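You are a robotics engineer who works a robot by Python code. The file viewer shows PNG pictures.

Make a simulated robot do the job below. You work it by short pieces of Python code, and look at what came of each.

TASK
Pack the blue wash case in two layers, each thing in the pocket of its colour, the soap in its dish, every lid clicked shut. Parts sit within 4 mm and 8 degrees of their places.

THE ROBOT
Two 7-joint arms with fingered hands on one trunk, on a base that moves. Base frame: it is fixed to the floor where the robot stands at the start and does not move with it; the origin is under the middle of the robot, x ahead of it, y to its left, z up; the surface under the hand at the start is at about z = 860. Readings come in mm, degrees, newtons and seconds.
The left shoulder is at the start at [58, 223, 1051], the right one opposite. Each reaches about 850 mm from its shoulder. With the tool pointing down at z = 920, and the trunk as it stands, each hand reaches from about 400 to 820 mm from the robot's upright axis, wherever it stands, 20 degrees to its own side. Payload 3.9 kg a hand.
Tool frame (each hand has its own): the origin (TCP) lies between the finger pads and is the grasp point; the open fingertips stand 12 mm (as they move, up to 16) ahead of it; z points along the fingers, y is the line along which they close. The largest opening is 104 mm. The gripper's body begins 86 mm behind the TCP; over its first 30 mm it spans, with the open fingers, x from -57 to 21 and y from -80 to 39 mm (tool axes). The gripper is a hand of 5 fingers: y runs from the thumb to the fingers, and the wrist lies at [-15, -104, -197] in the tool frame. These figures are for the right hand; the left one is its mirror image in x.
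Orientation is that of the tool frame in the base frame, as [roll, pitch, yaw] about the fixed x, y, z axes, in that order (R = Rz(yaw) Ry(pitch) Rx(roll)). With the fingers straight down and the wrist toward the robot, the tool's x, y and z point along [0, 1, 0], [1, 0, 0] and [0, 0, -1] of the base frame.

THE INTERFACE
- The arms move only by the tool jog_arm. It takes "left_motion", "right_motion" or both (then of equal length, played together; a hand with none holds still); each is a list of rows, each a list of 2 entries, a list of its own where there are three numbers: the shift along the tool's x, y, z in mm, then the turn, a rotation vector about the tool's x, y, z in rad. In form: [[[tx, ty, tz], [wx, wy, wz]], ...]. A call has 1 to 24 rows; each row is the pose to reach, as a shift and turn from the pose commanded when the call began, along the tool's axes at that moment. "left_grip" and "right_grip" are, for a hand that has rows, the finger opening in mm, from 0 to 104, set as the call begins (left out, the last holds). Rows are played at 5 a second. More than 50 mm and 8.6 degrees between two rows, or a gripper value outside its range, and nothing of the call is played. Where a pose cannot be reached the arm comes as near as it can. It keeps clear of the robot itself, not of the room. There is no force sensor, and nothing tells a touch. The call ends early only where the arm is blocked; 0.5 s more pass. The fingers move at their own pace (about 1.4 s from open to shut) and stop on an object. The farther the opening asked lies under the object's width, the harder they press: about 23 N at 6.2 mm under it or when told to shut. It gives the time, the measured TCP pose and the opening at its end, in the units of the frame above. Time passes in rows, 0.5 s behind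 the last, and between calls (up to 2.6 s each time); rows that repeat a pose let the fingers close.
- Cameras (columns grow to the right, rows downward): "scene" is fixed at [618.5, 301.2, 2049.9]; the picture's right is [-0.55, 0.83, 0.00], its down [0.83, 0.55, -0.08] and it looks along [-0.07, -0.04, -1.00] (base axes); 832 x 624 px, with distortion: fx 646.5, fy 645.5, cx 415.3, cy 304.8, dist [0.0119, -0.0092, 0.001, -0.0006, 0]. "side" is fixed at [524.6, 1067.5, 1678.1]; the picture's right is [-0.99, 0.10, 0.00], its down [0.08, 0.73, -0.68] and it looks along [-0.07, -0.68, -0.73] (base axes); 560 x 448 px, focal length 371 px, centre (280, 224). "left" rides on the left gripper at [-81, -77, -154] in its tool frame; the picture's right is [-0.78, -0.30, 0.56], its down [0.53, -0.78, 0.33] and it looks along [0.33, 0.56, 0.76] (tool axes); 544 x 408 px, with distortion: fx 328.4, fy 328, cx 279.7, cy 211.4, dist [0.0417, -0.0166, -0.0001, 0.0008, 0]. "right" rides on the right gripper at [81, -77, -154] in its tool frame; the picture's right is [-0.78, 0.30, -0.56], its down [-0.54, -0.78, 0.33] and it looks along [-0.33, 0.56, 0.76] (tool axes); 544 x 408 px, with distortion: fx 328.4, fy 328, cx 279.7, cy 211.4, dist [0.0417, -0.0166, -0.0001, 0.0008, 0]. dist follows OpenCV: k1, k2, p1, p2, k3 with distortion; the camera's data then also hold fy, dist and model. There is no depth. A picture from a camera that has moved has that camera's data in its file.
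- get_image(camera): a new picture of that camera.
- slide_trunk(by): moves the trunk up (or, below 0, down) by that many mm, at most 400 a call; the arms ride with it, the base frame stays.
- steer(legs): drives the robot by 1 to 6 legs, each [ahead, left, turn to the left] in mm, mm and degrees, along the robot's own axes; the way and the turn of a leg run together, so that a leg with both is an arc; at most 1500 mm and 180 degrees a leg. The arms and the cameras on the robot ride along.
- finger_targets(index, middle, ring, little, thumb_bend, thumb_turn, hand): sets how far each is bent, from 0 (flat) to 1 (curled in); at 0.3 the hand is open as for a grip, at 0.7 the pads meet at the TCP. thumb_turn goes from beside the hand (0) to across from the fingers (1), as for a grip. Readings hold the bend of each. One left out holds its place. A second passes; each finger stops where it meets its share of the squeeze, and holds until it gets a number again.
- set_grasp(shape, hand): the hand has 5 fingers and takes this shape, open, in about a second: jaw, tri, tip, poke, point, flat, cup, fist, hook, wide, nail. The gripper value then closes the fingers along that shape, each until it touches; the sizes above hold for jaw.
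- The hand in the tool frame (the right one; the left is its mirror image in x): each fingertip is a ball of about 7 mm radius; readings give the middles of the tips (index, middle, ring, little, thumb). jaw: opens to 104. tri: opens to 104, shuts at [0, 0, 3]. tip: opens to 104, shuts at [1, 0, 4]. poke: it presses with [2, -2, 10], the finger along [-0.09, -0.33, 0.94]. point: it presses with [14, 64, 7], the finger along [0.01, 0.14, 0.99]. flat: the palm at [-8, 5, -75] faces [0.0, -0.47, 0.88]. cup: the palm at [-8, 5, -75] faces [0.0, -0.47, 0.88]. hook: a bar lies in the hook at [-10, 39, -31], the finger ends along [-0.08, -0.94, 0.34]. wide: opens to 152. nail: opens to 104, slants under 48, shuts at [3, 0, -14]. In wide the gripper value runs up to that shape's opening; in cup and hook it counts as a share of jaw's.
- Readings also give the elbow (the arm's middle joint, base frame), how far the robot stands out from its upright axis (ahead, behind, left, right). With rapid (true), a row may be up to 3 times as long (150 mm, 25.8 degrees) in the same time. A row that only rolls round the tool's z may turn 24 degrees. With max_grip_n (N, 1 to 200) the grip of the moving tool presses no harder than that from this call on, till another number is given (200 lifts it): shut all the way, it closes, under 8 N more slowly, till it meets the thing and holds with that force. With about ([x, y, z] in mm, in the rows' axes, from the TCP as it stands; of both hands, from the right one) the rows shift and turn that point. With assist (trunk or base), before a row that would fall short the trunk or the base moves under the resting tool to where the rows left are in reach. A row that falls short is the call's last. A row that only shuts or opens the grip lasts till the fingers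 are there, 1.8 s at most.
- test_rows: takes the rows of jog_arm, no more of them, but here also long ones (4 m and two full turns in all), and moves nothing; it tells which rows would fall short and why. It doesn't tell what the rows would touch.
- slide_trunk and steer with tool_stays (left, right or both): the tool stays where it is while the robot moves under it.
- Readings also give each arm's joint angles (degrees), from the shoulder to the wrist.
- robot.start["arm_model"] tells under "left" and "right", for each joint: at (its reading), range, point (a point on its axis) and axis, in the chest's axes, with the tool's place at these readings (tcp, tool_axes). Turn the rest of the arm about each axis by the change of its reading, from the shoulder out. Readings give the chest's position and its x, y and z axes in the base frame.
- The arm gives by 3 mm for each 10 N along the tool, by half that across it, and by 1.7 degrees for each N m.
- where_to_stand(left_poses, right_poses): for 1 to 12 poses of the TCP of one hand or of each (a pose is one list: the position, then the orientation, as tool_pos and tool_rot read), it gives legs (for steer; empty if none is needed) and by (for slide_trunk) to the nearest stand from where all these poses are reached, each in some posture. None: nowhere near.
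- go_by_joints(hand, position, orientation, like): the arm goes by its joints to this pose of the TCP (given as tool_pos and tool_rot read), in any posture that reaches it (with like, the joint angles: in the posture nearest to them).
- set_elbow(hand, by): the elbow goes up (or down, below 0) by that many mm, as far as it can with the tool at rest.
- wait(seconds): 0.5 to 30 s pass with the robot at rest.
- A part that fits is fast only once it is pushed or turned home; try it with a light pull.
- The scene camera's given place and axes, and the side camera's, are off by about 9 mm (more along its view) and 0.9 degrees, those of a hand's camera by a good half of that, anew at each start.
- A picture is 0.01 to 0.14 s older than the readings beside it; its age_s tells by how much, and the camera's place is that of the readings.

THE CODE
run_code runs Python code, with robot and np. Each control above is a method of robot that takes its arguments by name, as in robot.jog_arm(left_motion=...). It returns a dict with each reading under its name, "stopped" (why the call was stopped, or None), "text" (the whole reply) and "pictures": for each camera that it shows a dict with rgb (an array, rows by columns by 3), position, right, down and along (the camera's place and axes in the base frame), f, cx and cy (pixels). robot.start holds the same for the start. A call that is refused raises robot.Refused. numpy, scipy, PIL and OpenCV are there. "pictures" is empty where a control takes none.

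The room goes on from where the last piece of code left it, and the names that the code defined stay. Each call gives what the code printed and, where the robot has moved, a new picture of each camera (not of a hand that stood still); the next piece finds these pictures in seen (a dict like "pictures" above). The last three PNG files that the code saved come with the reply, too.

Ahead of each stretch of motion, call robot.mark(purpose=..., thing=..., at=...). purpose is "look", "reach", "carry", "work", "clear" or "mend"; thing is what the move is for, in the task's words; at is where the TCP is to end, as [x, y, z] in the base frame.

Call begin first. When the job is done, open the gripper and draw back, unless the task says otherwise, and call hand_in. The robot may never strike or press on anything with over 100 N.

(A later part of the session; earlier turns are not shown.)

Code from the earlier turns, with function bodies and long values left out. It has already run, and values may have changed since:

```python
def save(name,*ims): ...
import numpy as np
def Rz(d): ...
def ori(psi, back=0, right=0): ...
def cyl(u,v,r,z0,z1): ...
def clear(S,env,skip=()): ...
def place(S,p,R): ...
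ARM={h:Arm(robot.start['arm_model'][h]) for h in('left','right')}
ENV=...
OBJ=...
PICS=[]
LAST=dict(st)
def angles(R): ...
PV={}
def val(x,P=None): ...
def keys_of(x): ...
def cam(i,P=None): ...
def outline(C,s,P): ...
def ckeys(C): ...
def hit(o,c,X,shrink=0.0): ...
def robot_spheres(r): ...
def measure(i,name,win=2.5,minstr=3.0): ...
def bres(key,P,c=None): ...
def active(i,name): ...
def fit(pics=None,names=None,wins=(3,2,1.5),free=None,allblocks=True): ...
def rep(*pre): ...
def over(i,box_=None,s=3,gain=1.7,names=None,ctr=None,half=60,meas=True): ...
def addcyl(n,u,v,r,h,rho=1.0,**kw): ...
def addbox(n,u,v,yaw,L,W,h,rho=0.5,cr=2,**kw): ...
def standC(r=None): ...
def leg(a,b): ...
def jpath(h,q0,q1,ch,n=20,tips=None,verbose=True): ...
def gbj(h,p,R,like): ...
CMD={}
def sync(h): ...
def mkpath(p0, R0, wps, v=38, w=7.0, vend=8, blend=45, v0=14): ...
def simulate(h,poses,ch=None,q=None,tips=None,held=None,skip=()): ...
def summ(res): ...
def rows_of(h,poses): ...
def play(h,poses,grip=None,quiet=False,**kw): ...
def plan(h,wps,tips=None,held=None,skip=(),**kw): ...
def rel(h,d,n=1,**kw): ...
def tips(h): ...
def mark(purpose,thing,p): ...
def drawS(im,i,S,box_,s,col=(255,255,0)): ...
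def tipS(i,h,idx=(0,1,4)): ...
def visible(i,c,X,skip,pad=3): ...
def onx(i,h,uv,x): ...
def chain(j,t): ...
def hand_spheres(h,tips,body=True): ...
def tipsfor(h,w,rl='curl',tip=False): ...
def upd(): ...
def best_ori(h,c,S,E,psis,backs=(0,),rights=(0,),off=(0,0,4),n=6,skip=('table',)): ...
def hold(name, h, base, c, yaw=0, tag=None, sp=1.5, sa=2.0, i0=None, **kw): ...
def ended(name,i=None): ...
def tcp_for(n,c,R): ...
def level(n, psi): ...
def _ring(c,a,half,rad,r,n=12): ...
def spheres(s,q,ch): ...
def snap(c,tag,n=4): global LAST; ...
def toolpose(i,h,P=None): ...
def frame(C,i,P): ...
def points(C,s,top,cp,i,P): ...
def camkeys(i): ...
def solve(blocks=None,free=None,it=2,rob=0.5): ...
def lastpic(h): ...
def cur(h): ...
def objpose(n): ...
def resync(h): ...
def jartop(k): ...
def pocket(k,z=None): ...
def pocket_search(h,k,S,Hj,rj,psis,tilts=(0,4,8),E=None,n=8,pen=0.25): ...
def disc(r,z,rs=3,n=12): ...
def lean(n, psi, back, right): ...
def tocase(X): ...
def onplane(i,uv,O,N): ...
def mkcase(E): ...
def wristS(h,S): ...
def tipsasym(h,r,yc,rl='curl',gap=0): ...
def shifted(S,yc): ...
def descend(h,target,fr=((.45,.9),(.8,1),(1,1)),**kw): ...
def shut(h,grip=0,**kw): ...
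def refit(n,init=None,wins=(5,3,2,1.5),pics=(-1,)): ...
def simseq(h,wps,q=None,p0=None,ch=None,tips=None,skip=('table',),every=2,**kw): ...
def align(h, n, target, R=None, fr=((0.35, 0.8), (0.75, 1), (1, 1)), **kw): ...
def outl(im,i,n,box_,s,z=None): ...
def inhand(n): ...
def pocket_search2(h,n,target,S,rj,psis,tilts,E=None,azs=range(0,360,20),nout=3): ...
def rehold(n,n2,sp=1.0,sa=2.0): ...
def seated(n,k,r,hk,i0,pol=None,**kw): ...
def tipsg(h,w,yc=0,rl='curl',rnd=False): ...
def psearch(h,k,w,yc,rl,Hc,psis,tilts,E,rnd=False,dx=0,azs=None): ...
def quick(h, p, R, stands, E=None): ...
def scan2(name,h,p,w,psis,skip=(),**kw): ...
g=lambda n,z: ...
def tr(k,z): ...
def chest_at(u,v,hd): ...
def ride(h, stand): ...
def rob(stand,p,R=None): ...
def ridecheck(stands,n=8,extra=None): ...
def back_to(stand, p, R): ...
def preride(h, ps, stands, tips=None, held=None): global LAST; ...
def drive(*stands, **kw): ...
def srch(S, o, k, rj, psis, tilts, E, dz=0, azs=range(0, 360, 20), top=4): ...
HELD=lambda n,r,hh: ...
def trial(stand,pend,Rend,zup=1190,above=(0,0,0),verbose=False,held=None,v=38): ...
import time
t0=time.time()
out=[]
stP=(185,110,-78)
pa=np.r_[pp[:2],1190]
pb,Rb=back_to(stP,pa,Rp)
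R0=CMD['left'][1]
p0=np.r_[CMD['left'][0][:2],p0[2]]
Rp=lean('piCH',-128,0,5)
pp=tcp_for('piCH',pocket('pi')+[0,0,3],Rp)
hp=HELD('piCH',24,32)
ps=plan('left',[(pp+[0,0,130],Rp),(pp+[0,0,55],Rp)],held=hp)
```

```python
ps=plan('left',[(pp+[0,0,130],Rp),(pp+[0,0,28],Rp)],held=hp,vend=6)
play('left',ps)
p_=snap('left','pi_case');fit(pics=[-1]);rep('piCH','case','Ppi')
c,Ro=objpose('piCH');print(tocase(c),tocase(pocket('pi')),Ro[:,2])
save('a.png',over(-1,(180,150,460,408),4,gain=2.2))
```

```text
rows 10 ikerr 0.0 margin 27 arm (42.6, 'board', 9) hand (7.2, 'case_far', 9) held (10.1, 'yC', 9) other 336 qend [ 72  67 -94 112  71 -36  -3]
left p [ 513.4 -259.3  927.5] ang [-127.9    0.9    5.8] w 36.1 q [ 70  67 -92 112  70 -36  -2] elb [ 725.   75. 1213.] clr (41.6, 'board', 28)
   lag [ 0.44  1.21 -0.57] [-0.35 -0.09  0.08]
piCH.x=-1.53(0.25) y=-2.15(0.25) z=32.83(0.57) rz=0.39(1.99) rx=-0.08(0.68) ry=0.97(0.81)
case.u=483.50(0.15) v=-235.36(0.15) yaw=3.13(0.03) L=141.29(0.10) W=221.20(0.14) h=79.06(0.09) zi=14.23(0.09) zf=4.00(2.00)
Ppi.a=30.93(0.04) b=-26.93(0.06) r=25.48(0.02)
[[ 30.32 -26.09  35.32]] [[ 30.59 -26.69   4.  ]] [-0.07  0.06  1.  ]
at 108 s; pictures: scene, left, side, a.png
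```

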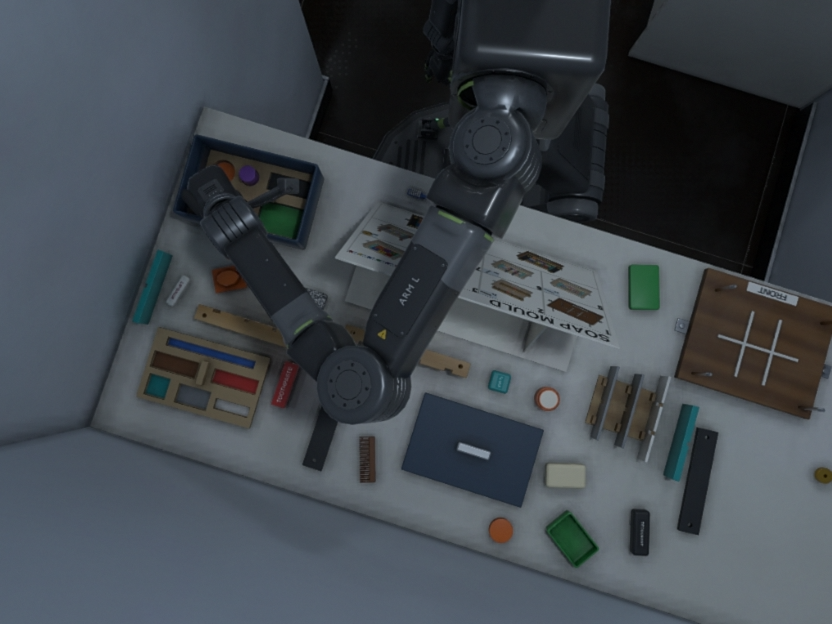

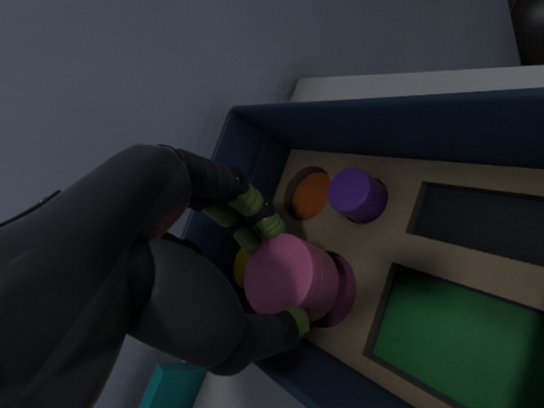

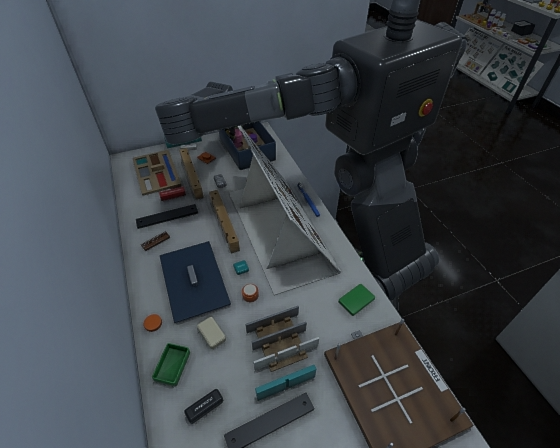

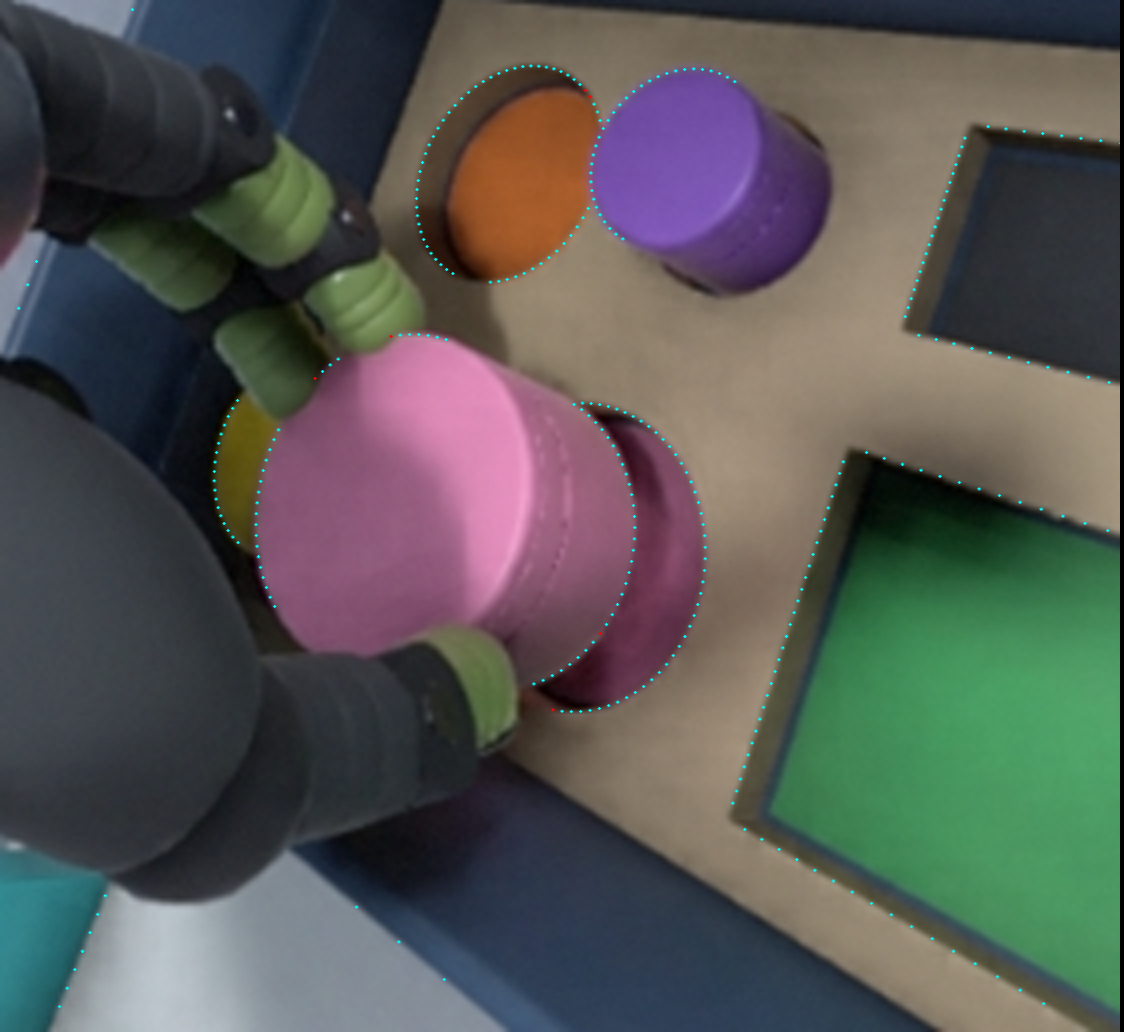

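```python
upd()
c,Ro=objpose('piCH');ax=Ro[:,2];tg=pocket('pi')+[0,0,24*np.hypot(*ax[:2])+0.4]-5*np.r_[ax[:2],0];R=cur('left')[1];pt=tcp_for('piCH',tg,R)
for w in(48,52,56):
    S=hand_spheres('left',tipsfor('left',w));E2={**ENV,**OBJ}
    print(w,[clear(place(S,pt+[0,0,z],R),E2,('table',))[:2] for z in(0,10,25,45)],clear(place(S,pt,R),{'j':cyl(*pocket('pi')[:2],23.7,864,896)}))
align('left','piCH',tg,fr=((.35,.9),(.65,1),(.87,1),(1,1)))
p_=snap('left','pi_in');fit(pics=[-1]);rep('piCH')
c,Ro=objpose('piCH');print(tocase(c),tocase(tg),Ro[:,2])
save('a.png',over(-1,(200,190,400,380),5,gain=2.2))
```

```text
48 [(3.7, 'case_far'), (3.7, 'case_far'), (3.7, 'case_far'), (8.1, 'case_far')] (-0.5, 'j', 45)
52 [(2.7, 'case_far'), (2.7, 'case_far'), (2.7, 'case_far'), (6.8, 'case_far')] (1.5, 'j', 45)
56 [(1.8, 'case_far'), (1.8, 'case_far'), (1.8, 'case_far'), (5.5, 'case_far')] (3.5, 'j', 45)
d [  0.99  -1.11 -28.74] [0. 0. 0.]
left p [ 515.6 -261.2  900.4] ang [-127.9    0.9    5.8] w 36.5 q [ 67  66 -93 109  68 -33  -2] elb [ 723.   71. 1199.] clr (37.3, 'board', 28)
   lag [1.59 0.35 1.07] [-0.35 -0.09  0.08]
piCH.x=-1.53(0.24) y=-2.08(0.25) z=32.98(0.56) rz=0.17(1.97) rx=0.28(0.61) ry=1.24(0.74)
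[[ 31.07 -27.88   7.99]] [[ 31.11 -27.2    6.6 ]] [-0.07  0.05  1.  ]
at 110 s; pictures: scene, left, side, a.png
```

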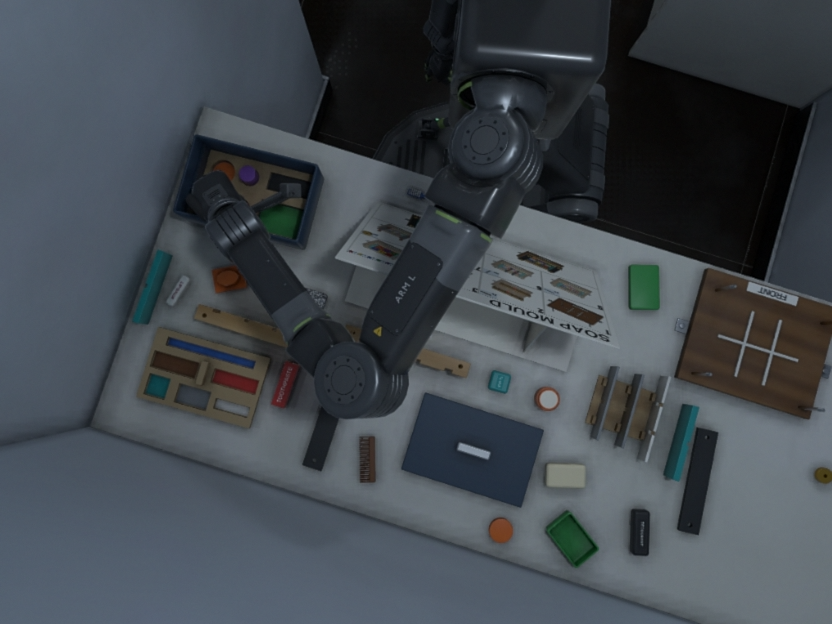

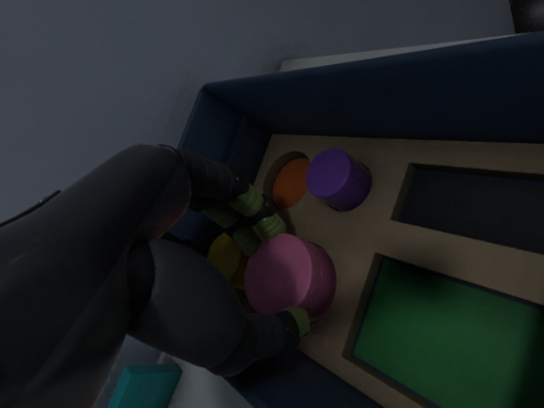

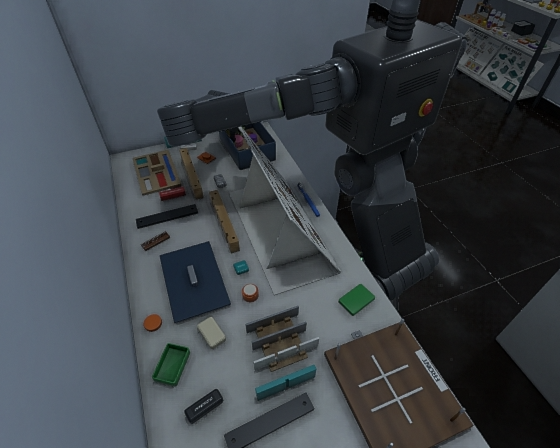

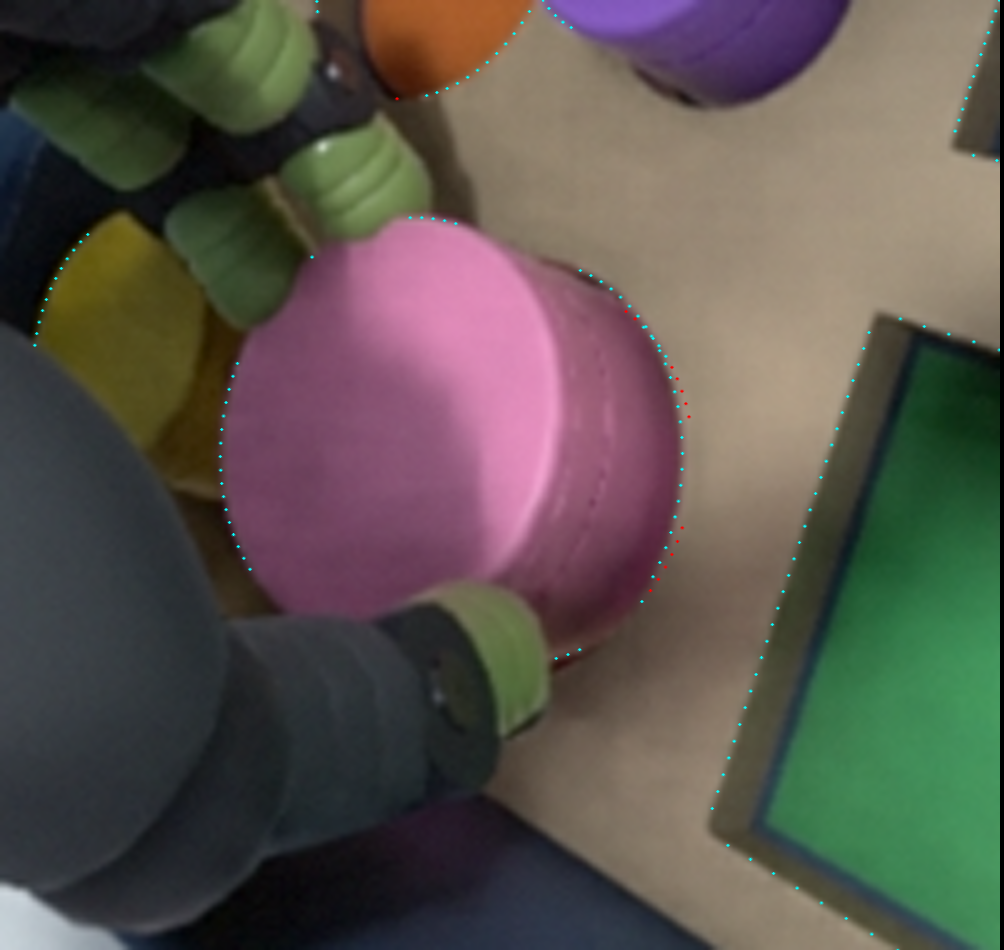

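```python
rep('olid','ojar');print(ENV['wallB'])
E={k:v for k,v in {**ENV,**OBJ}.items() if k not in('table','olid')}
S=wristS('left',hand_spheres('left',tipsfor('left',47)));pl=np.array([PV['olid.u'],PV['olid.v'],PV['T.z']+11.5])
for ps_ in list(range(-150,100,10)):
    print(ps_,[(rt,clear(place(S,pl,ori(ps_,0,rt)),E)[0::2]) for rt in(-9,-6,0,6,9,12)])
```

```text
olid.u=920.11(0.24) v=361.52(0.19) r=20.86(0.07) h=9.57(0.23)
ojar.u=675.89(0.20) v=373.65(0.15) r=20.81(0.06) h=26.68(0.17) rd=15.74(0.04)
('box', array([1467.,  301., 1000.]), array([ 500., 1500., 1500.]), array([[1., 0., 0.],
       [0., 1., 0.],
       [0., 0., 1.]]))
-150 [(-9, (-118.0, 64)), (-6, (-112.9, 64)), (0, (-102.7, 64)), (6, (-92.3, 64)), (9, (-87.2, 64)), (12, (-82.0, 64))]
-140 [(-9, (-114.1, 64)), (-6, (-107.6, 64)), (0, (-94.4, 64)), (6, (-81.1, 64)), (9, (-74.5, 64)), (12, (-67.9, 64))]
-130 [(-9, (-106.9, 64)), (-6, (-99.2, 64)), (0, (-83.5, 64)), (6, (-67.6, 64)), (9, (-59.7, 64)), (12, (-51.8, 64))]
-120 [(-9, (-96.6, 64)), (-6, (-87.9, 64)), (0, (-70.1, 64)), (6, (-52.2, 64)), (9, (-43.3, 64)), (12, (-34.3, 64))]
-110 [(-9, (-83.6, 64)), (-6, (-74.0, 64)), (0, (-54.8, 64)), (6, (-35.3, 64)), (9, (-25.6, 64)), (12, (-16.0, 64))]
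-100 [(-9, (-68.1, 64)), (-6, (-58.1, 64)), (0, (-37.9, 64)), (6, (-17.6, 64)), (9, (-7.4, 64)), (12, (2.7, 64))]
-90 [(-9, (-50.7, 64)), (-6, (-40.6, 64)), (0, (-20.1, 64)), (6, (-1.4, 46)), (9, (3.3, 46)), (12, (7.0, 31))]
-80 [(-9, (-32.0, 64)), (-6, (-22.1, 46)), (0, (-13.5, 46)), (6, (-4.4, 46)), (9, (0.3, 46)), (12, (4.0, 31))]
-70 [(-9, (-27.2, 46)), (-6, (-23.3, 46)), (0, (-15.0, 46)), (6, (-6.4, 46)), (9, (-1.9, 46)), (12, (2.0, 31))]
-60 [(-9, (-26.5, 46)), (-6, (-22.8, 46)), (0, (-15.3, 46)), (6, (-7.3, 46)), (9, (-3.2, 46)), (12, (1.0, 46))]
-50 [(-9, (-24.0, 46)), (-6, (-20.8, 46)), (0, (-14.1, 46)), (6, (-7.1, 46)), (9, (-3.4, 46)), (12, (0.3, 46))]
-40 [(-9, (-20.0, 46)), (-6, (-17.3, 46)), (0, (-11.6, 46)), (6, (-5.7, 46)), (9, (-2.7, 46)), (12, (-0.8, 13))]
-30 [(-9, (-14.4, 46)), (-6, (-12.3, 46)), (0, (-9.8, 13)), (6, (-7.8, 13)), (9, (-6.7, 13)), (12, (-5.7, 13))]
-20 [(-9, (-14.1, 13)), (-6, (-13.5, 13)), (0, (-12.1, 13)), (6, (-10.7, 13)), (9, (-10.0, 13)), (12, (-9.3, 13))]
-10 [(-9, (-13.9, 13)), (-6, (-13.6, 13)), (0, (-12.9, 13)), (6, (-12.2, 13)), (9, (-11.9, 13)), (12, (-11.5, 13))]
0 [(-9, (-12.2, 13)), (-6, (-12.2, 13)), (0, (-12.2, 13)), (6, (-12.2, 13)), (9, (-12.2, 13)), (12, (-12.2, 13))]
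10 [(-9, (-8.9, 13)), (-6, (-9.2, 13)), (0, (-9.9, 13)), (6, (-10.6, 13)), (9, (-10.9, 13)), (12, (-11.3, 13))]
20 [(-9, (-4.1, 13)), (-6, (-4.8, 13)), (0, (-6.1, 13)), (6, (-7.5, 13)), (9, (-8.2, 13)), (12, (-8.9, 13))]
30 [(-9, (0.0, 4)), (-6, (-1.0, 4)), (0, (-3.0, 4)), (6, (-5.0, 4)), (9, (-5.9, 4)), (12, (-6.8, 4))]
40 [(-9, (3.6, 4)), (-6, (2.3, 4)), (0, (-0.3, 4)), (6, (-2.8, 4)), (9, (-4.0, 4)), (12, (-5.2, 4))]
50 [(-9, (8.2, 4)), (-6, (6.7, 4)), (0, (3.6, 4)), (6, (-0.0, 61)), (9, (-6.1, 61)), (12, (-11.9, 61))]
60 [(-9, (13.2, 6)), (-6, (7.5, 61)), (0, (-7.7, 61)), (6, (-22.2, 61)), (9, (-29.0, 61)), (12, (-35.6, 61))]
70 [(-9, (-2.2, 61)), (-6, (-10.7, 61)), (0, (-27.3, 61)), (6, (-42.9, 61)), (9, (-50.4, 61)), (12, (-57.5, 61))]
80 [(-9, (-18.9, 61)), (-6, (-27.9, 61)), (0, (-45.2, 61)), (6, (-61.7, 61)), (9, (-69.5, 61)), (12, (-77.0, 61))]
90 [(-9, (-34.4, 61)), (-6, (-43.5, 61)), (0, (-61.1, 61)), (6, (-77.8, 61)), (9, (-85.7, 61)), (12, (-93.4, 61))]
at 110 s; pictures: none, as the robot has not moved
```

```python
OBJ['piC']=cyl(*pocket('pi')[:2],23.8,PV['T.z']+4.3,PV['T.z']+36.3)
Ec={k:v for k,v in {**ENV,**OBJ}.items() if k.startswith(('case','wall','yC','puC','piC','board'))}
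def srch2(S,o,Rin,k,rj,psis,tilts,E,dz=0,azs=range(0,360,20),top=5):
    # Rin: tool orientation (psi 0) when the thing is level
    for tilt in tilts:
        out=[]
        for ps_ in psis:
            best=None
            for az in(azs if tilt else[0]):
                b,rt=tilt*np.cos(np.radians(az)),tilt*np.sin(np.radians(az));T_=ori(ps_,b,rt)@ori(ps_).T;R=T_@Rz(ps_)@Rin
                c=pocket(k)+[0,0,dz+rj*np.sin(np.radians(tilt))+5]-5*T_[:,2]
                cl=clear(place(S,c-R@o,R),E,('table',))
                if best is None or cl[0]>best[0]:best=(cl[0],cl[1][-5:],cl[2],ps_,round(b),round(rt))
            out.append(best)
        out.sort(key=lambda x:-x[0]);print(tilt,out[:top])
T=tipsfor('left',33);T[4,1]=-27;S=wristS('left',hand_spheres('left',T))
for rin in(0,10,-4):
    print('in-hand',rin);Rin=ori(0,0,rin);o=Rin.T@np.array([0,0,-32.5])+[0,-1.5,0]
    srch2(S,o,Rin,'o',21,range(-170,100,10),(0,4,8,12),Ec)
Ej={k:v for k,v in {**ENV,**OBJ}.items() if k not in('table','ojar')}
pj=jartop('ojar')+[0,0,6]
for rt in(10,0,-4):print(rt,[(ps_,clear(place(S,pj,ori(ps_,0,rt)),Ej)[:2]) for ps_ in range(-140,-50,10)])
```

```text
in-hand 0
0 [(-6.0, 'right', 4, -40, 0, 0), (-7.4, '_near', 41, -30, 0, 0), (-8.7, 'right', 14, -120, 0, 0), (-9.1, 'right', 15, -100, 0, 0), (-9.3, 'right', 4, -50, 0, 0)]
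4 [(-2.2, 'right', 4, -40, 1, -4), (-2.8, '_near', 41, -30, -4, -1), (-4.8, 'right', 4, -50, 3, -3), (-5.4, '_near', 41, -20, -4, -1), (-7.0, 'right', 4, -60, 4, -1)]
8 [(1.2, '_near', 41, -40, 1, -8), (1.1, '_near', 41, -30, -4, -7), (0.2, 'right', 4, -50, 6, -5), (-0.2, 'yC', 15, -20, -8, -3), (-1.8, 'right', 4, -60, 8, -3)]
12 [(3.7, 'right', 5, -50, 6, -10), (3.6, '_near', 41, -40, 2, -12), (2.2, '_near', 41, -30, -2, -12), (0.7, 'yC', 15, -20, -6, -10), (0.5, 'puC', 44, -60, 6, -10)]
in-hand 10
0 [(-9.0, 'right', 15, -110, 0, 0), (-9.1, '_near', 5, -130, 0, 0), (-9.3, 'right', 5, -50, 0, 0), (-9.5, '_near', 6, -160, 0, 0), (-9.5, 'right', 15, -100, 0, 0)]
4 [(-6.4, '_near', 41, -30, -3, -3), (-6.8, 'right', 4, -40, 1, -4), (-7.6, '_near', 6, -170, -4, 0), (-7.6, '_near', 6, -150, -3, 3), (-8.2, '_near', 4, -120, 4, 1)]
8 [(-3.0, 'right', 4, -30, -4, -7), (-3.3, '_near', 41, -40, 1, -8), (-4.2, '_near', 40, -50, 6, -5), (-4.3, '_near', 4, -120, 8, 0), (-4.9, '_near', 4, -130, 8, -3)]
12 [(-0.1, 'right', 4, -60, 9, -8), (-0.2, 'right', 4, -50, 6, -10), (-0.4, 'right', 14, -130, 11, -4), (-0.7, '_near', 41, -20, -6, -10), (-0.9, '_near', 4, -120, 12, 0)]
in-hand -4
0 [(-4.1, 'right', 4, -40, 0, 0), (-5.9, '_near', 41, -30, 0, 0), (-7.8, 'right', 4, -50, 0, 0), (-9.0, 'right', 15, -100, 0, 0), (-9.1, '_near', 41, -20, 0, 0)]
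4 [(-0.3, 'right', 4, -40, 1, -4), (-1.3, '_near', 41, -30, -3, -3), (-3.2, 'right', 4, -50, 3, -3), (-4.4, '_near', 41, -20, -4, -1), (-5.8, 'right', 4, -60, 4, -1)]
8 [(2.8, 'edgeR', 7, -40, 1, -8), (1.8, 'right', 5, -50, 6, -5), (1.7, 'yC', 15, -30, -4, -7), (-0.2, 'yC', 15, -20, -6, -5), (-0.6, 'right', 5, -60, 8, -3)]
12 [(5.3, 'edgeR', 7, -40, 2, -12), (3.7, 'puC', 44, -50, 6, -10), (2.8, 'yC', 15, -30, -2, -12), (0.9, '_near', 43, 0, -11, -4), (0.7, 'puC', 44, -60, 12, 0)]
10 [(-140, (31.5, 'clid')), (-130, (34.9, 'clid')), (-120, (32.8, 'rack')), (-110, (31.1, 'rack')), (-100, (30.5, 'rack')), (-90, (30.6, 'rack')), (-80, (18.5, 'board')), (-70, (-5.0, 'board')), (-60, (-16.3, 'board'))]
0 [(-140, (31.8, 'clid')), (-130, (35.3, 'clid')), (-120, (34.9, 'rack')), (-110, (32.4, 'rack')), (-100, (31.0, 'rack')), (-90, (30.6, 'rack')), (-80, (30.4, 'board')), (-70, (11.0, 'board')), (-60, (-4.1, 'board'))]
-4 [(-140, (32.0, 'clid')), (-130, (35.5, 'clid')), (-120, (35.4, 'rack')), (-110, (32.8, 'rack')), (-100, (31.1, 'rack')), (-90, (30.6, 'rack')), (-80, (31.1, 'rack')), (-70, (18.6, 'board')), (-60, (3.3, 'board'))]
at 110 s; pictures: none, as the robot has not moved
```

```python
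So=wristS('left',hand_spheres('left',tipsfor('left',45)))
for rin in(-10,-16,-22):
    print('in-hand',rin);Rin=ori(0,0,rin);o=Rin.T@np.array([0,0,-26.0])+[0,-1.5,3.5]
    srch2(S,o,Rin,'o',21,range(-70,10,5),(0,4,8),Ec,top=3);print(' open');srch2(So,o,Rin,'o',21,range(-70,10,5),(0,4,8),Ec,top=3)
    print(' open, high');o=Rin.T@np.array([0,0,-28.0])+[0,-1.5,3.5];srch2(So,o,Rin,'o',21,range(-70,10,5),(0,4,8),Ec,top=3,dz=2)
```

```text
in-hand -10
0 [(-1.2, '_near', 41, -35, 0, 0), (-2.5, 'edgeR', 6, -40, 0, 0), (-3.4, '_near', 41, -30, 0, 0)]
4 [(1.5, 'edgeR', 6, -40, 2, -3), (1.3, 'edgeR', 6, -35, -1, -4), (0.2, 'edgeR', 7, -45, 3, -3)]
8 [(3.1, 'edgeR', 7, -40, 1, -8), (2.8, 'edgeR', 7, -45, 6, -5), (2.7, 'yC', 15, -35, 1, -8)]
 open
0 [(-2.9, '_near', 41, -35, 0, 0), (-4.1, 'edgeR', 7, -40, 0, 0), (-5.3, '_near', 41, -30, 0, 0)]
4 [(-0.7, 'edgeR', 7, -35, -1, -4), (-1.8, 'yC', 15, -30, -2, -3), (-1.9, 'edgeR', 7, -40, 2, -3)]
8 [(0.6, 'edgeR', 7, -40, 4, -7), (0.3, '_near', 43, -35, 1, -8), (-0.4, 'edgeR', 7, -45, 6, -5)]
 open, high
0 [(-2.9, '_near', 41, -35, 0, 0), (-4.1, 'edgeR', 7, -40, 0, 0), (-5.3, '_near', 41, -30, 0, 0)]
4 [(-0.4, 'edgeR', 7, -35, -1, -4), (-0.9, 'edgeR', 7, -40, 2, -3), (-1.3, '_near', 43, -30, -4, -1)]
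8 [(1.4, 'edgeR', 7, -35, -1, -8), (1.3, '_near', 43, -40, 4, -7), (1.1, 'edgeR', 8, -45, 6, -5)]
in-hand -16
0 [(0.6, 'edgeR', 6, -35, 0, 0), (-1.1, '_near', 41, -30, 0, 0), (-1.2, 'edgeR', 6, -40, 0, 0)]
4 [(2.4, 'edgeR', 7, -40, 3, -3), (2.0, '_near', 43, -35, 2, -3), (0.9, 'edgeR', 7, -45, 3, -3)]
8 [(4.6, 'yC', 15, -40, 4, -7), (3.6, 'edgeR', 7, -45, 6, -5), (2.4, 'edgeR', 7, -50, 6, -5)]
 open
0 [(-1.3, 'edgeR', 7, -35, 0, 0), (-3.2, '_near', 43, -30, 0, 0), (-3.3, 'edgeR', 7, -40, 0, 0)]
4 [(-0.2, 'yC', 15, -35, 1, -4), (-1.1, 'edgeR', 7, -40, 3, -3), (-2.1, '_near', 43, -30, 1, -4)]
8 [(1.6, 'edgeR', 7, -40, 4, -7), (0.6, 'edgeR', 7, -45, 6, -5), (-0.1, 'yC', 15, -35, 1, -8)]
 open, high
0 [(-1.2, 'edgeR', 7, -35, 0, 0), (-3.2, 'edgeR', 7, -40, 0, 0), (-3.2, '_near', 43, -30, 0, 0)]
4 [(0.5, 'edgeR', 7, -35, -1, -4), (0.4, 'edgeR', 7, -40, 3, -3), (-0.3, 'yC', 15, -30, -4, -1)]
8 [(2.5, '_near', 43, -40, 4, -7), (1.6, '_near', 43, -35, 1, -8), (1.3, 'edgeR', 8, -45, 6, -5)]
in-hand -22
0 [(1.1, 'yC', 15, -35, 0, 0), (0.1, 'edgeR', 6, -40, 0, 0), (-0.3, 'yC', 15, -30, 0, 0)]
4 [(3.1, 'edgeR', 7, -40, 3, -3), (2.2, '_near', 43, -35, 3, -3), (1.6, 'edgeR', 7, -45, 3, -3)]
8 [(4.3, '_near', 43, -40, 6, -5), (3.9, 'puC', 43, -45, 8, -3), (2.5, 'edgeR', 7, -50, 8, 0)]
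 open
0 [(-1.4, 'yC', 15, -35, 0, 0), (-2.6, 'edgeR', 7, -40, 0, 0), (-3.1, 'yC', 15, -30, 0, 0)]
4 [(-0.2, 'edgeR', 7, -40, 3, -3), (-0.4, '_near', 43, -35, 3, -3), (-2.0, 'edgeR', 7, -45, 3, -3)]
8 [(1.9, '_near', 43, -40, 6, -5), (1.3, 'edgeR', 8, -45, 6, -5), (0.7, '_near', 43, -35, 4, -7)]
 open, high
0 [(-0.3, 'edgeR', 7, -35, 0, 0), (-2.2, '_near', 43, -30, 0, 0), (-2.3, 'edgeR', 7, -40, 0, 0)]
4 [(1.4, '_near', 43, -35, 1, -4), (1.0, 'edgeR', 8, -40, 3, -3), (-0.3, '_near', 43, -30, -1, -4)]
8 [(2.8, 'edgeR', 8, -40, 4, -7), (2.0, 'yC', 15, -35, 1, -8), (1.6, 'edgeR', 8, -45, 6, -5)]
at 110 s; pictures: none, as the robot has not moved
```

```python
T=tipsfor('left',37,tip=True);St=wristS('left',hand_spheres('left',T));Sto=wristS('left',hand_spheres('left',tipsfor('left',47,tip=True)))
for rin in(10,0,-10):
    print('in-hand',rin);Rin=ori(0,0,rin);o=Rin.T@np.array([0,0,-27.5])+[0,-.8,3.5]
    srch2(St,o,Rin,'o',21,range(-150,10,5),(0,4,8),Ec,top=3);print(' open');srch2(Sto,o,Rin,'o',21,range(-150,10,5),(0,4,8),Ec,top=3)
for ps_ in(-100,-90,-80,40,50,55,60):
    print(ps_,[(rt,clear(place(Sto,pl,ori(ps_,0,rt)),E)[0::2]) for rt in(-12,-9,-6,0,9,12,15)])
```

```text
in-hand 10
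0 [(-4.2, 'edgeR', 6, -110, 0, 0), (-5.2, '_near', 3, -115, 0, 0), (-5.3, 'right', 4, -105, 0, 0)]
4 [(-0.1, '_near', 4, -110, 4, 0), (-1.2, '_near', 4, -115, 4, -1), (-1.2, 'edgeR', 7, -105, 4, 1)]
8 [(2.2, '_near', 4, -115, 8, -3), (1.4, 'edgeR', 7, -110, 8, -3), (0.3, '_near', 4, -120, 8, -3)]
 open
0 [(-5.6, '_near', 3, -115, 0, 0), (-6.0, 'edgeR', 7, -110, 0, 0), (-7.4, 'edgeR', 7, -105, 0, 0)]
4 [(-2.9, 'edgeR', 7, -115, 4, -1), (-3.8, 'edgeR', 7, -110, 4, 1), (-3.9, '_near', 4, -120, 3, -3)]
8 [(-0.5, 'edgeR', 7, -115, 8, -3), (-0.8, '_near', 4, -120, 8, -3), (-0.9, 'puC', 44, -110, 8, 0)]
in-hand 0
0 [(-4.3, '_near', 41, -40, 0, 0), (-5.6, 'right', 4, -45, 0, 0), (-6.2, 'right', 31, -110, 0, 0)]
4 [(-0.9, 'right', 4, -40, -1, -4), (-1.3, 'right', 4, -45, 2, -3), (-1.5, 'right', 22, -110, 4, 1)]
8 [(2.1, 'edgeR', 7, -110, 8, 0), (1.9, 'right', 4, -35, -4, -7), (1.8, 'right', 22, -115, 8, 3)]
 open
0 [(-6.2, '_near', 41, -40, 0, 0), (-7.0, 'right', 4, -45, 0, 0), (-7.5, 'right', 4, -110, 0, 0)]
4 [(-2.6, '_near', 41, -40, -1, -4), (-2.7, 'right', 4, -45, 2, -3), (-2.8, 'edgeR', 7, -115, 4, 1)]
8 [(0.4, 'edgeR', 7, -115, 8, 3), (0.4, 'right', 4, -40, -1, -8), (0.3, '_near', 43, -35, -4, -7)]
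in-hand -10
0 [(0.6, '_near', 41, -40, 0, 0), (-1.0, 'edgeR', 6, -45, 0, 0), (-1.9, '_near', 41, -35, 0, 0)]
4 [(3.1, '_near', 41, -45, 3, -3), (3.0, '_near', 41, -40, 1, -4), (2.6, '_near', 43, -35, -3, -3)]
8 [(5.8, '_near', 43, -45, 4, -7), (4.9, '_near', 43, -40, 1, -8), (4.6, 'edgeR', 6, -35, -4, -7)]
 open
0 [(-1.2, '_near', 41, -40, 0, 0), (-2.2, 'right', 4, -45, 0, 0), (-3.8, '_near', 41, -35, 0, 0)]
4 [(1.2, 'edgeR', 6, -40, -1, -4), (0.6, 'edgeR', 7, -45, 3, -3), (-0.3, '_near', 43, -35, -3, -3)]
8 [(2.8, 'edgeR', 7, -45, 4, -7), (2.8, 'edgeR', 6, -40, -1, -8), (2.2, '_near', 43, -35, -4, -7)]
-100 [(-12, (-78.0, 64)), (-9, (-68.1, 64)), (-6, (-58.1, 64)), (0, (-37.9, 64)), (9, (-7.4, 64)), (12, (2.7, 64)), (15, (12.8, 64))]
-90 [(-12, (-60.7, 64)), (-9, (-50.7, 64)), (-6, (-40.6, 64)), (0, (-20.1, 64)), (9, (3.3, 46)), (12, (7.0, 31)), (15, (9.7, 31))]
-80 [(-12, (-41.8, 64)), (-9, (-32.0, 64)), (-6, (-22.1, 46)), (0, (-13.5, 46)), (9, (0.3, 46)), (12, (4.0, 31)), (15, (6.7, 31))]
40 [(-12, (7.2, 4)), (-9, (5.9, 4)), (-6, (4.6, 4)), (0, (2.0, 4)), (9, (-1.7, 4)), (12, (-2.9, 4)), (15, (-4.1, 4))]
50 [(-12, (12.5, 4)), (-9, (10.9, 4)), (-6, (9.4, 4)), (0, (6.3, 4)), (9, (-6.1, 61)), (12, (-11.9, 61)), (15, (-17.5, 61))]
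55 [(-12, (15.4, 4)), (-9, (13.8, 4)), (-6, (12.1, 4)), (0, (2.4, 61)), (9, (-17.7, 61)), (12, (-24.0, 61)), (15, (-30.0, 61))]
60 [(-12, (18.6, 4)), (-9, (15.4, 61)), (-6, (7.5, 61)), (0, (-7.7, 61)), (9, (-29.0, 61)), (12, (-35.6, 61)), (15, (-42.0, 61))]
at 110 s; pictures: none, as the robot has not moved
```

```python
print(ARM['left'].rng.T)
Rl=ori(55,0,-6);Rj=ori(-78,0,-6);pj=jartop('ojar')+[0,0,6]
G3=[(u,v,hd) for u in range(140,261,30) for v in range(0,601,40) for hd in range(-80,21,10)]
sc=np.minimum(quick('left',pl,Rl,G3),quick('left',pj,Rj,G3));j=np.argsort(-sc)[:25];print([(G3[i],round(sc[i])) for i in j])
def seqsim(items,q,h='left',tips=None,skip=('table',)):
    # items: list of (stand,[poses])
    out=[]
    for st_,ps_ in items:
        r=simulate(h,ps_,ch=chest_at(*st_),q=q,tips=tips,skip=skip);q=r[-1]['q'];f=lambda k:min((x[k][0],x[k][1]) for x in r)
        out.append((round(max(x['e'] for x in r),1),round(min(x['m'] for x in r)),f('arm'),f('hand')[0],q.round().astype(int).tolist()))
    return out,q
p0,R0=cur('left');q0=np.array(LAST['left_joint angles']);a0=standC();T47=tipsfor('left',47)
res=[]
for st_ in[(u,v,hd) for u in(200,230,260) for v in(120,200,280,360) for hd in(-60,-45,-30,-15)]:
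    pa=np.array([780,361,1190.]);Ra=ori(0);pb,Rb=back_to(st_,pa,Ra)
    A=mkpath(p0,R0,[(p0+[0,0,290],R0)]);pr=Rz(st_[2]-a0[2])@(A[-1][0]-[a0[0],a0[1],0])+[st_[0],st_[1],0];Rr=Rz(st_[2]-a0[2])@R0
    B=mkpath(pr,Rr,[(np.array([800,361,1100.]),ori(30)),(pl+[-25,0,90],Rl),(pl,Rl)]);C=mkpath(pl,Rl,[(pl+[-20,0,70],Rl),(np.array([760,380,980.]),ori(-20)),(pj+[0,0,60],Rj),(pj,Rj)])
    o,q=seqsim([(a0,A),(st_,B),(st_,C)],q0,tips=T47);res.append((min(o[1][2][0],o[2][2][0],3*o[1][1],3*o[2][1])-10*max(o[1][0],o[2][0]),st_,o[1:]))
res.sort(key=lambda x:-x[0])
for r in res[:10]:print(r)
```

```text
[[ -66.  -23. -147.    2. -164. -115. -172.]
 [ 170.  147.  147.  144.  164.  115.  172.]]
[((170, 320, -50), 81), ((230, 240, -40), 81), ((230, 240, -30), 81), ((170, 360, -80), 81), ((170, 360, -70), 81), ((230, 520, -60), 81), ((230, 320, -80), 81), ((230, 320, -70), 81), ((230, 320, -60), 81), ((230, 320, -50), 81), ((230, 320, -40), 81), ((170, 320, -80), 81), ((170, 320, -70), 81), ((170, 320, -60), 81), ((230, 240, -50), 81), ((170, 280, -70), 81), ((170, 280, -60), 81), ((170, 280, -50), 81), ((170, 280, -40), 81), ((230, 560, -80), 81), ((230, 560, -70), 81), ((230, 600, -80), 81), ((230, 400, -60), 81), ((230, 400, -50), 81), ((230, 400, -40), 81)]
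(np.float64(48.0), (260, 200, -15), [(np.float64(0.0), 16, (49.4, 'board'), 3.7, [71, 33, -94, 65, 43, -78, 117]), (np.float64(0.0), 24, (55.9, 'board'), 0.6, [76, 74, -106, 107, 112, -36, -48])])
(np.float64(45.2), (200, 200, -30), [(np.float64(0.0), 17, (45.2, 'board'), 3.7, [70, 49, -94, 65, 47, -74, 117]), (np.float64(0.0), 26, (53.5, 'board'), 0.6, [72, 89, -106, 104, 122, -34, -58])])
(np.float64(43.7), (230, 120, -30), [(np.float64(0.0), 18, (43.7, 'board'), 3.7, [70, 63, -98, 77, 47, -70, 119]), (np.float64(0.0), 24, (49.4, 'board'), 0.6, [77, 100, -113, 104, 131, -39, -74])])
(np.float64(42.0), (230, 200, -30), [(np.float64(0.0), 14, (53.8, 'board'), 3.7, [70, 53, -95, 74, 46, -77, 122]), (np.float64(0.0), 20, (60.0, 'board'), 0.6, [71, 92, -106, 111, 118, -31, -55])])
(np.float64(42.0), (260, 120, -30), [(np.float64(0.0), 14, (49.2, 'board'), 3.7, [71, 66, -100, 85, 45, -73, 124]), (np.float64(0.0), 18, (54.5, 'board'), 0.6, [74, 104, -112, 110, 129, -36, -74])])
(np.float64(39.0), (200, 200, -45), [(np.float64(0.0), 13, (62.4, 'board'), 3.7, [72, 73, -103, 80, 51, -71, 127]), (np.float64(0.0), 19, (61.4, 'board'), 0.6, [76, 111, -117, 111, 129, -30, -68])])
(np.float64(39.0), (200, 280, -30), [(np.float64(0.0), 13, (60.8, 'board'), 3.7, [71, 38, -93, 57, 47, -78, 118]), (np.float64(0.0), 25, (60.3, 'board'), 0.6, [74, 79, -105, 107, 107, -30, -37])])
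(np.float64(36.0), (200, 120, -45), [(np.float64(0.0), 12, (63.6, 'board'), 3.7, [76, 81, -112, 81, 51, -63, 123]), (np.float64(0.0), 19, (54.4, 'board'), 0.6, [90, 122, -123, 103, 128, -46, -78])])
(np.float64(36.0), (260, 200, -30), [(np.float64(0.0), 12, (63.9, 'board'), 3.7, [70, 56, -96, 83, 45, -80, 127]), (np.float64(0.0), 14, (61.8, 'board'), 0.6, [68, 95, -106, 116, 113, -28, -51])])
(np.float64(36.0), (260, 280, -15), [(np.float64(0.0), 12, (69.0, 'board'), 3.7, [72, 21, -95, 56, 45, -81, 119]), (np.float64(0.0), 24, (58.2, 'board'), 0.6, [80, 62, -111, 109, 100, -30, -28])])
at 110 s; pictures: none, as the robot has not moved
```

```python
stO=(210,200,-30);pa=np.array([790,350,1190.]);Ra=ori(5);pb,Rb=back_to(stO,pa,Ra);print(pb,angles(Rb))
p0,R0=CMD['left'];T52=tipsfor('left',52)
ps=[(p0,R0)]*2+mkpath(p0,R0,[(p0+[-2,0,110],R0),(p0+[50,10,230],ori(-100)),(pb,Rb)],v0=8,blend=40)
r=simulate('left',ps,tips=T52,skip=('table','piC'));summ(r);print([x['hand'][:2] for x in r[:7]])
preride('left',ps,[stO])
mark('clear','pink jar',pb)
play('left',ps,grip=52);tips('left')
p_=snap('left','pi_done');ended('piCH',len(PICS)-1);fit(pics=[-1])
p_=snap('scene','pi_done');seated('piC','pi','pilid.r','piC.h',len(PICS)-1);fit(pics=[-1]);rep('piC','case');print(pocket('pi'))
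save('a.png',over(-1,(165,120,335,260),6,gain=2))
```

```text
[ 686.21 -220.11 1190.  ] [-42.95  -0.     0.  ]
rows 21 ikerr 0.0 margin 18 arm (38.0, 'board', 0) hand (2.5, 'case_far', 0) held (999, '', 0) other 336 qend [100  77 -77 114  66 -97  66]
[(2.5, 'case_far'), (2.5, 'case_far'), (2.6, 'case_far'), (3.5, 'case_far'), (17.3, 'case_far'), (48.8, 'case_far'), (73.7, 'wallR')]
ride [(90.3, 'board', 67, np.float64(0.38))]
left p [ 687.3 -217.4 1190.7] ang [-42.8  -0.   -0.2] w 52.1 q [ 99  77 -75 115  66 -98  67] elb [ 737.  121. 1280.] clr (90.0, 'board', 3)
   lag [1.1  2.74 0.7 ] [-0.15  0.14  0.15]
left bend [0.5, 0.5, 0.95, 0.96, 0.5, 1.0] tips [[-9.1, 33.1, 4.6], [8.8, 32.5, 3.5], [25.1, -7.7, -56.5], [36.6, -9.3, -62.8], [-0.1, -34.3, 3.1]] w 52.1
piC.h=31.93(0.24) u=515.83(2.00) v=-260.56(2.00) z=863.85(3.00) rx=0.00(4.00) ry=0.00(4.00)
case.u=483.67(0.14) v=-235.42(0.15) yaw=3.16(0.03) L=141.24(0.09) W=221.22(0.14) h=79.10(0.09) zi=14.27(0.09) zf=4.00(2.00)
[ 515.83 -260.57  863.86]
at 115 s; pictures: scene, left, side, a.png
```

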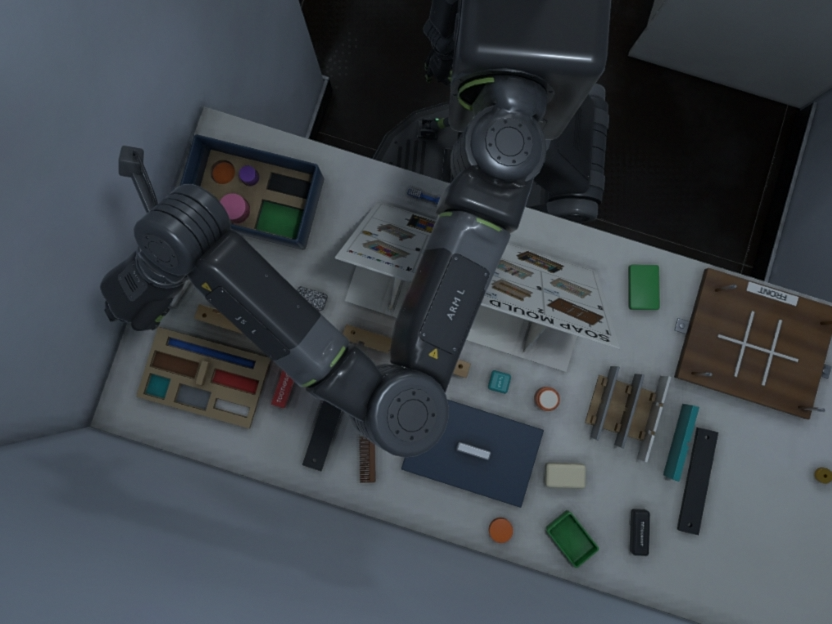

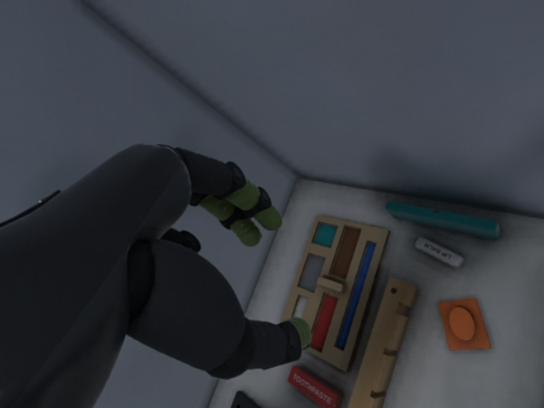

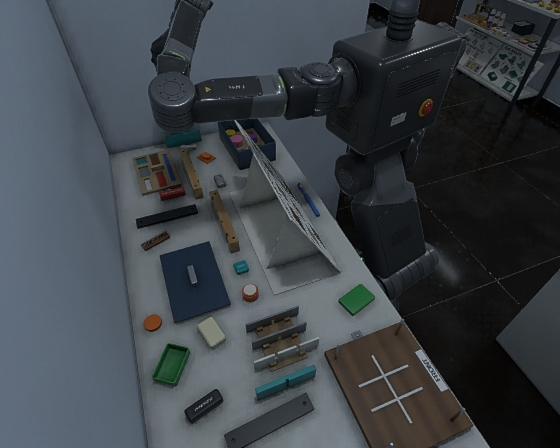

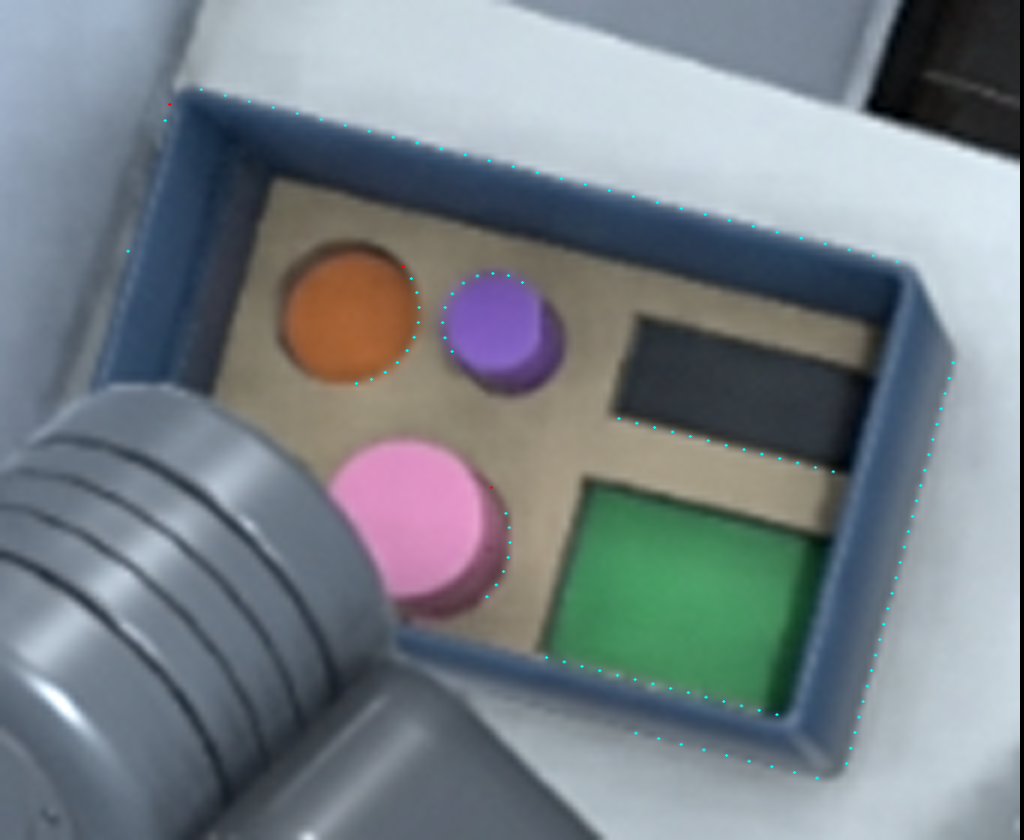

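```python
mark('reach','orange lid',pl)
drive(stO);print(standC(),cur('left')[0],angles(cur('left')[1]))
p_=snap('scene','o0');fit(pics=[-2,-1]);rep('piC','olid','ojar');upd()
pl=np.array([PV['olid.u'],PV['olid.v'],PV['T.z']+11.5]);Rl=ori(55,0,-6)
ps=plan('left',[(pl+[-40,-2,150],ori(48,0,-5)),(pl+[-6,0,50],Rl)],tips=T47,skip=('table',))
play('left',ps,grip=48);tips('left')
p_=snap('left','o_above');fit(pics=[-1]);rep('olid')
save('a.png',over(-1,None,2))
```

```text
now [209.4 197.4 -29.8]
[209.44 197.43 -29.83] [ 789.94  348.82 1189.91] [ 5.4   0.17 -0.06]
piC.h=31.93(0.24) u=515.57(1.20) v=-261.50(1.31) z=865.05(2.71) rx=0.83(2.97) ry=-1.58(2.63)
olid.u=919.90(0.23) v=361.64(0.18) r=20.82(0.06) h=9.68(0.22)
ojar.u=675.73(0.19) v=373.70(0.15) r=20.81(0.05) h=26.75(0.16) rd=15.76(0.04)
rows 12 ikerr 0.0 margin 18 arm (65.9, 'board', 11) hand (15.4, 'wallB', 11) held (999, '', 0) other 336 qend [ 72  55 -89  75  46 -83 116]
left p [912.4 361.9 921.3] ang [54.7 -0.2 -5.7] w 47.2 q [ 72  55 -88  76  46 -83 116] elb [ 629.  515. 1199.] clr (67.4, 'board', 4)
   lag [-1.49  0.29 -0.07] [ 0.01  0.36 -0.32]
left bend [0.52, 0.52, 0.95, 0.96, 0.52, 1.0] tips [[-7.1, 32.2, 4.0], [8.9, 30.6, 4.3], [24.8, -7.8, -54.6], [35.9, -8.0, -62.3], [0.2, -31.9, 3.6]] w 47.2
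olid.u=919.72(0.21) v=361.72(0.16) r=20.82(0.06) h=9.93(0.20)
at 121 s; pictures: scene, right, left, side, a.png
```

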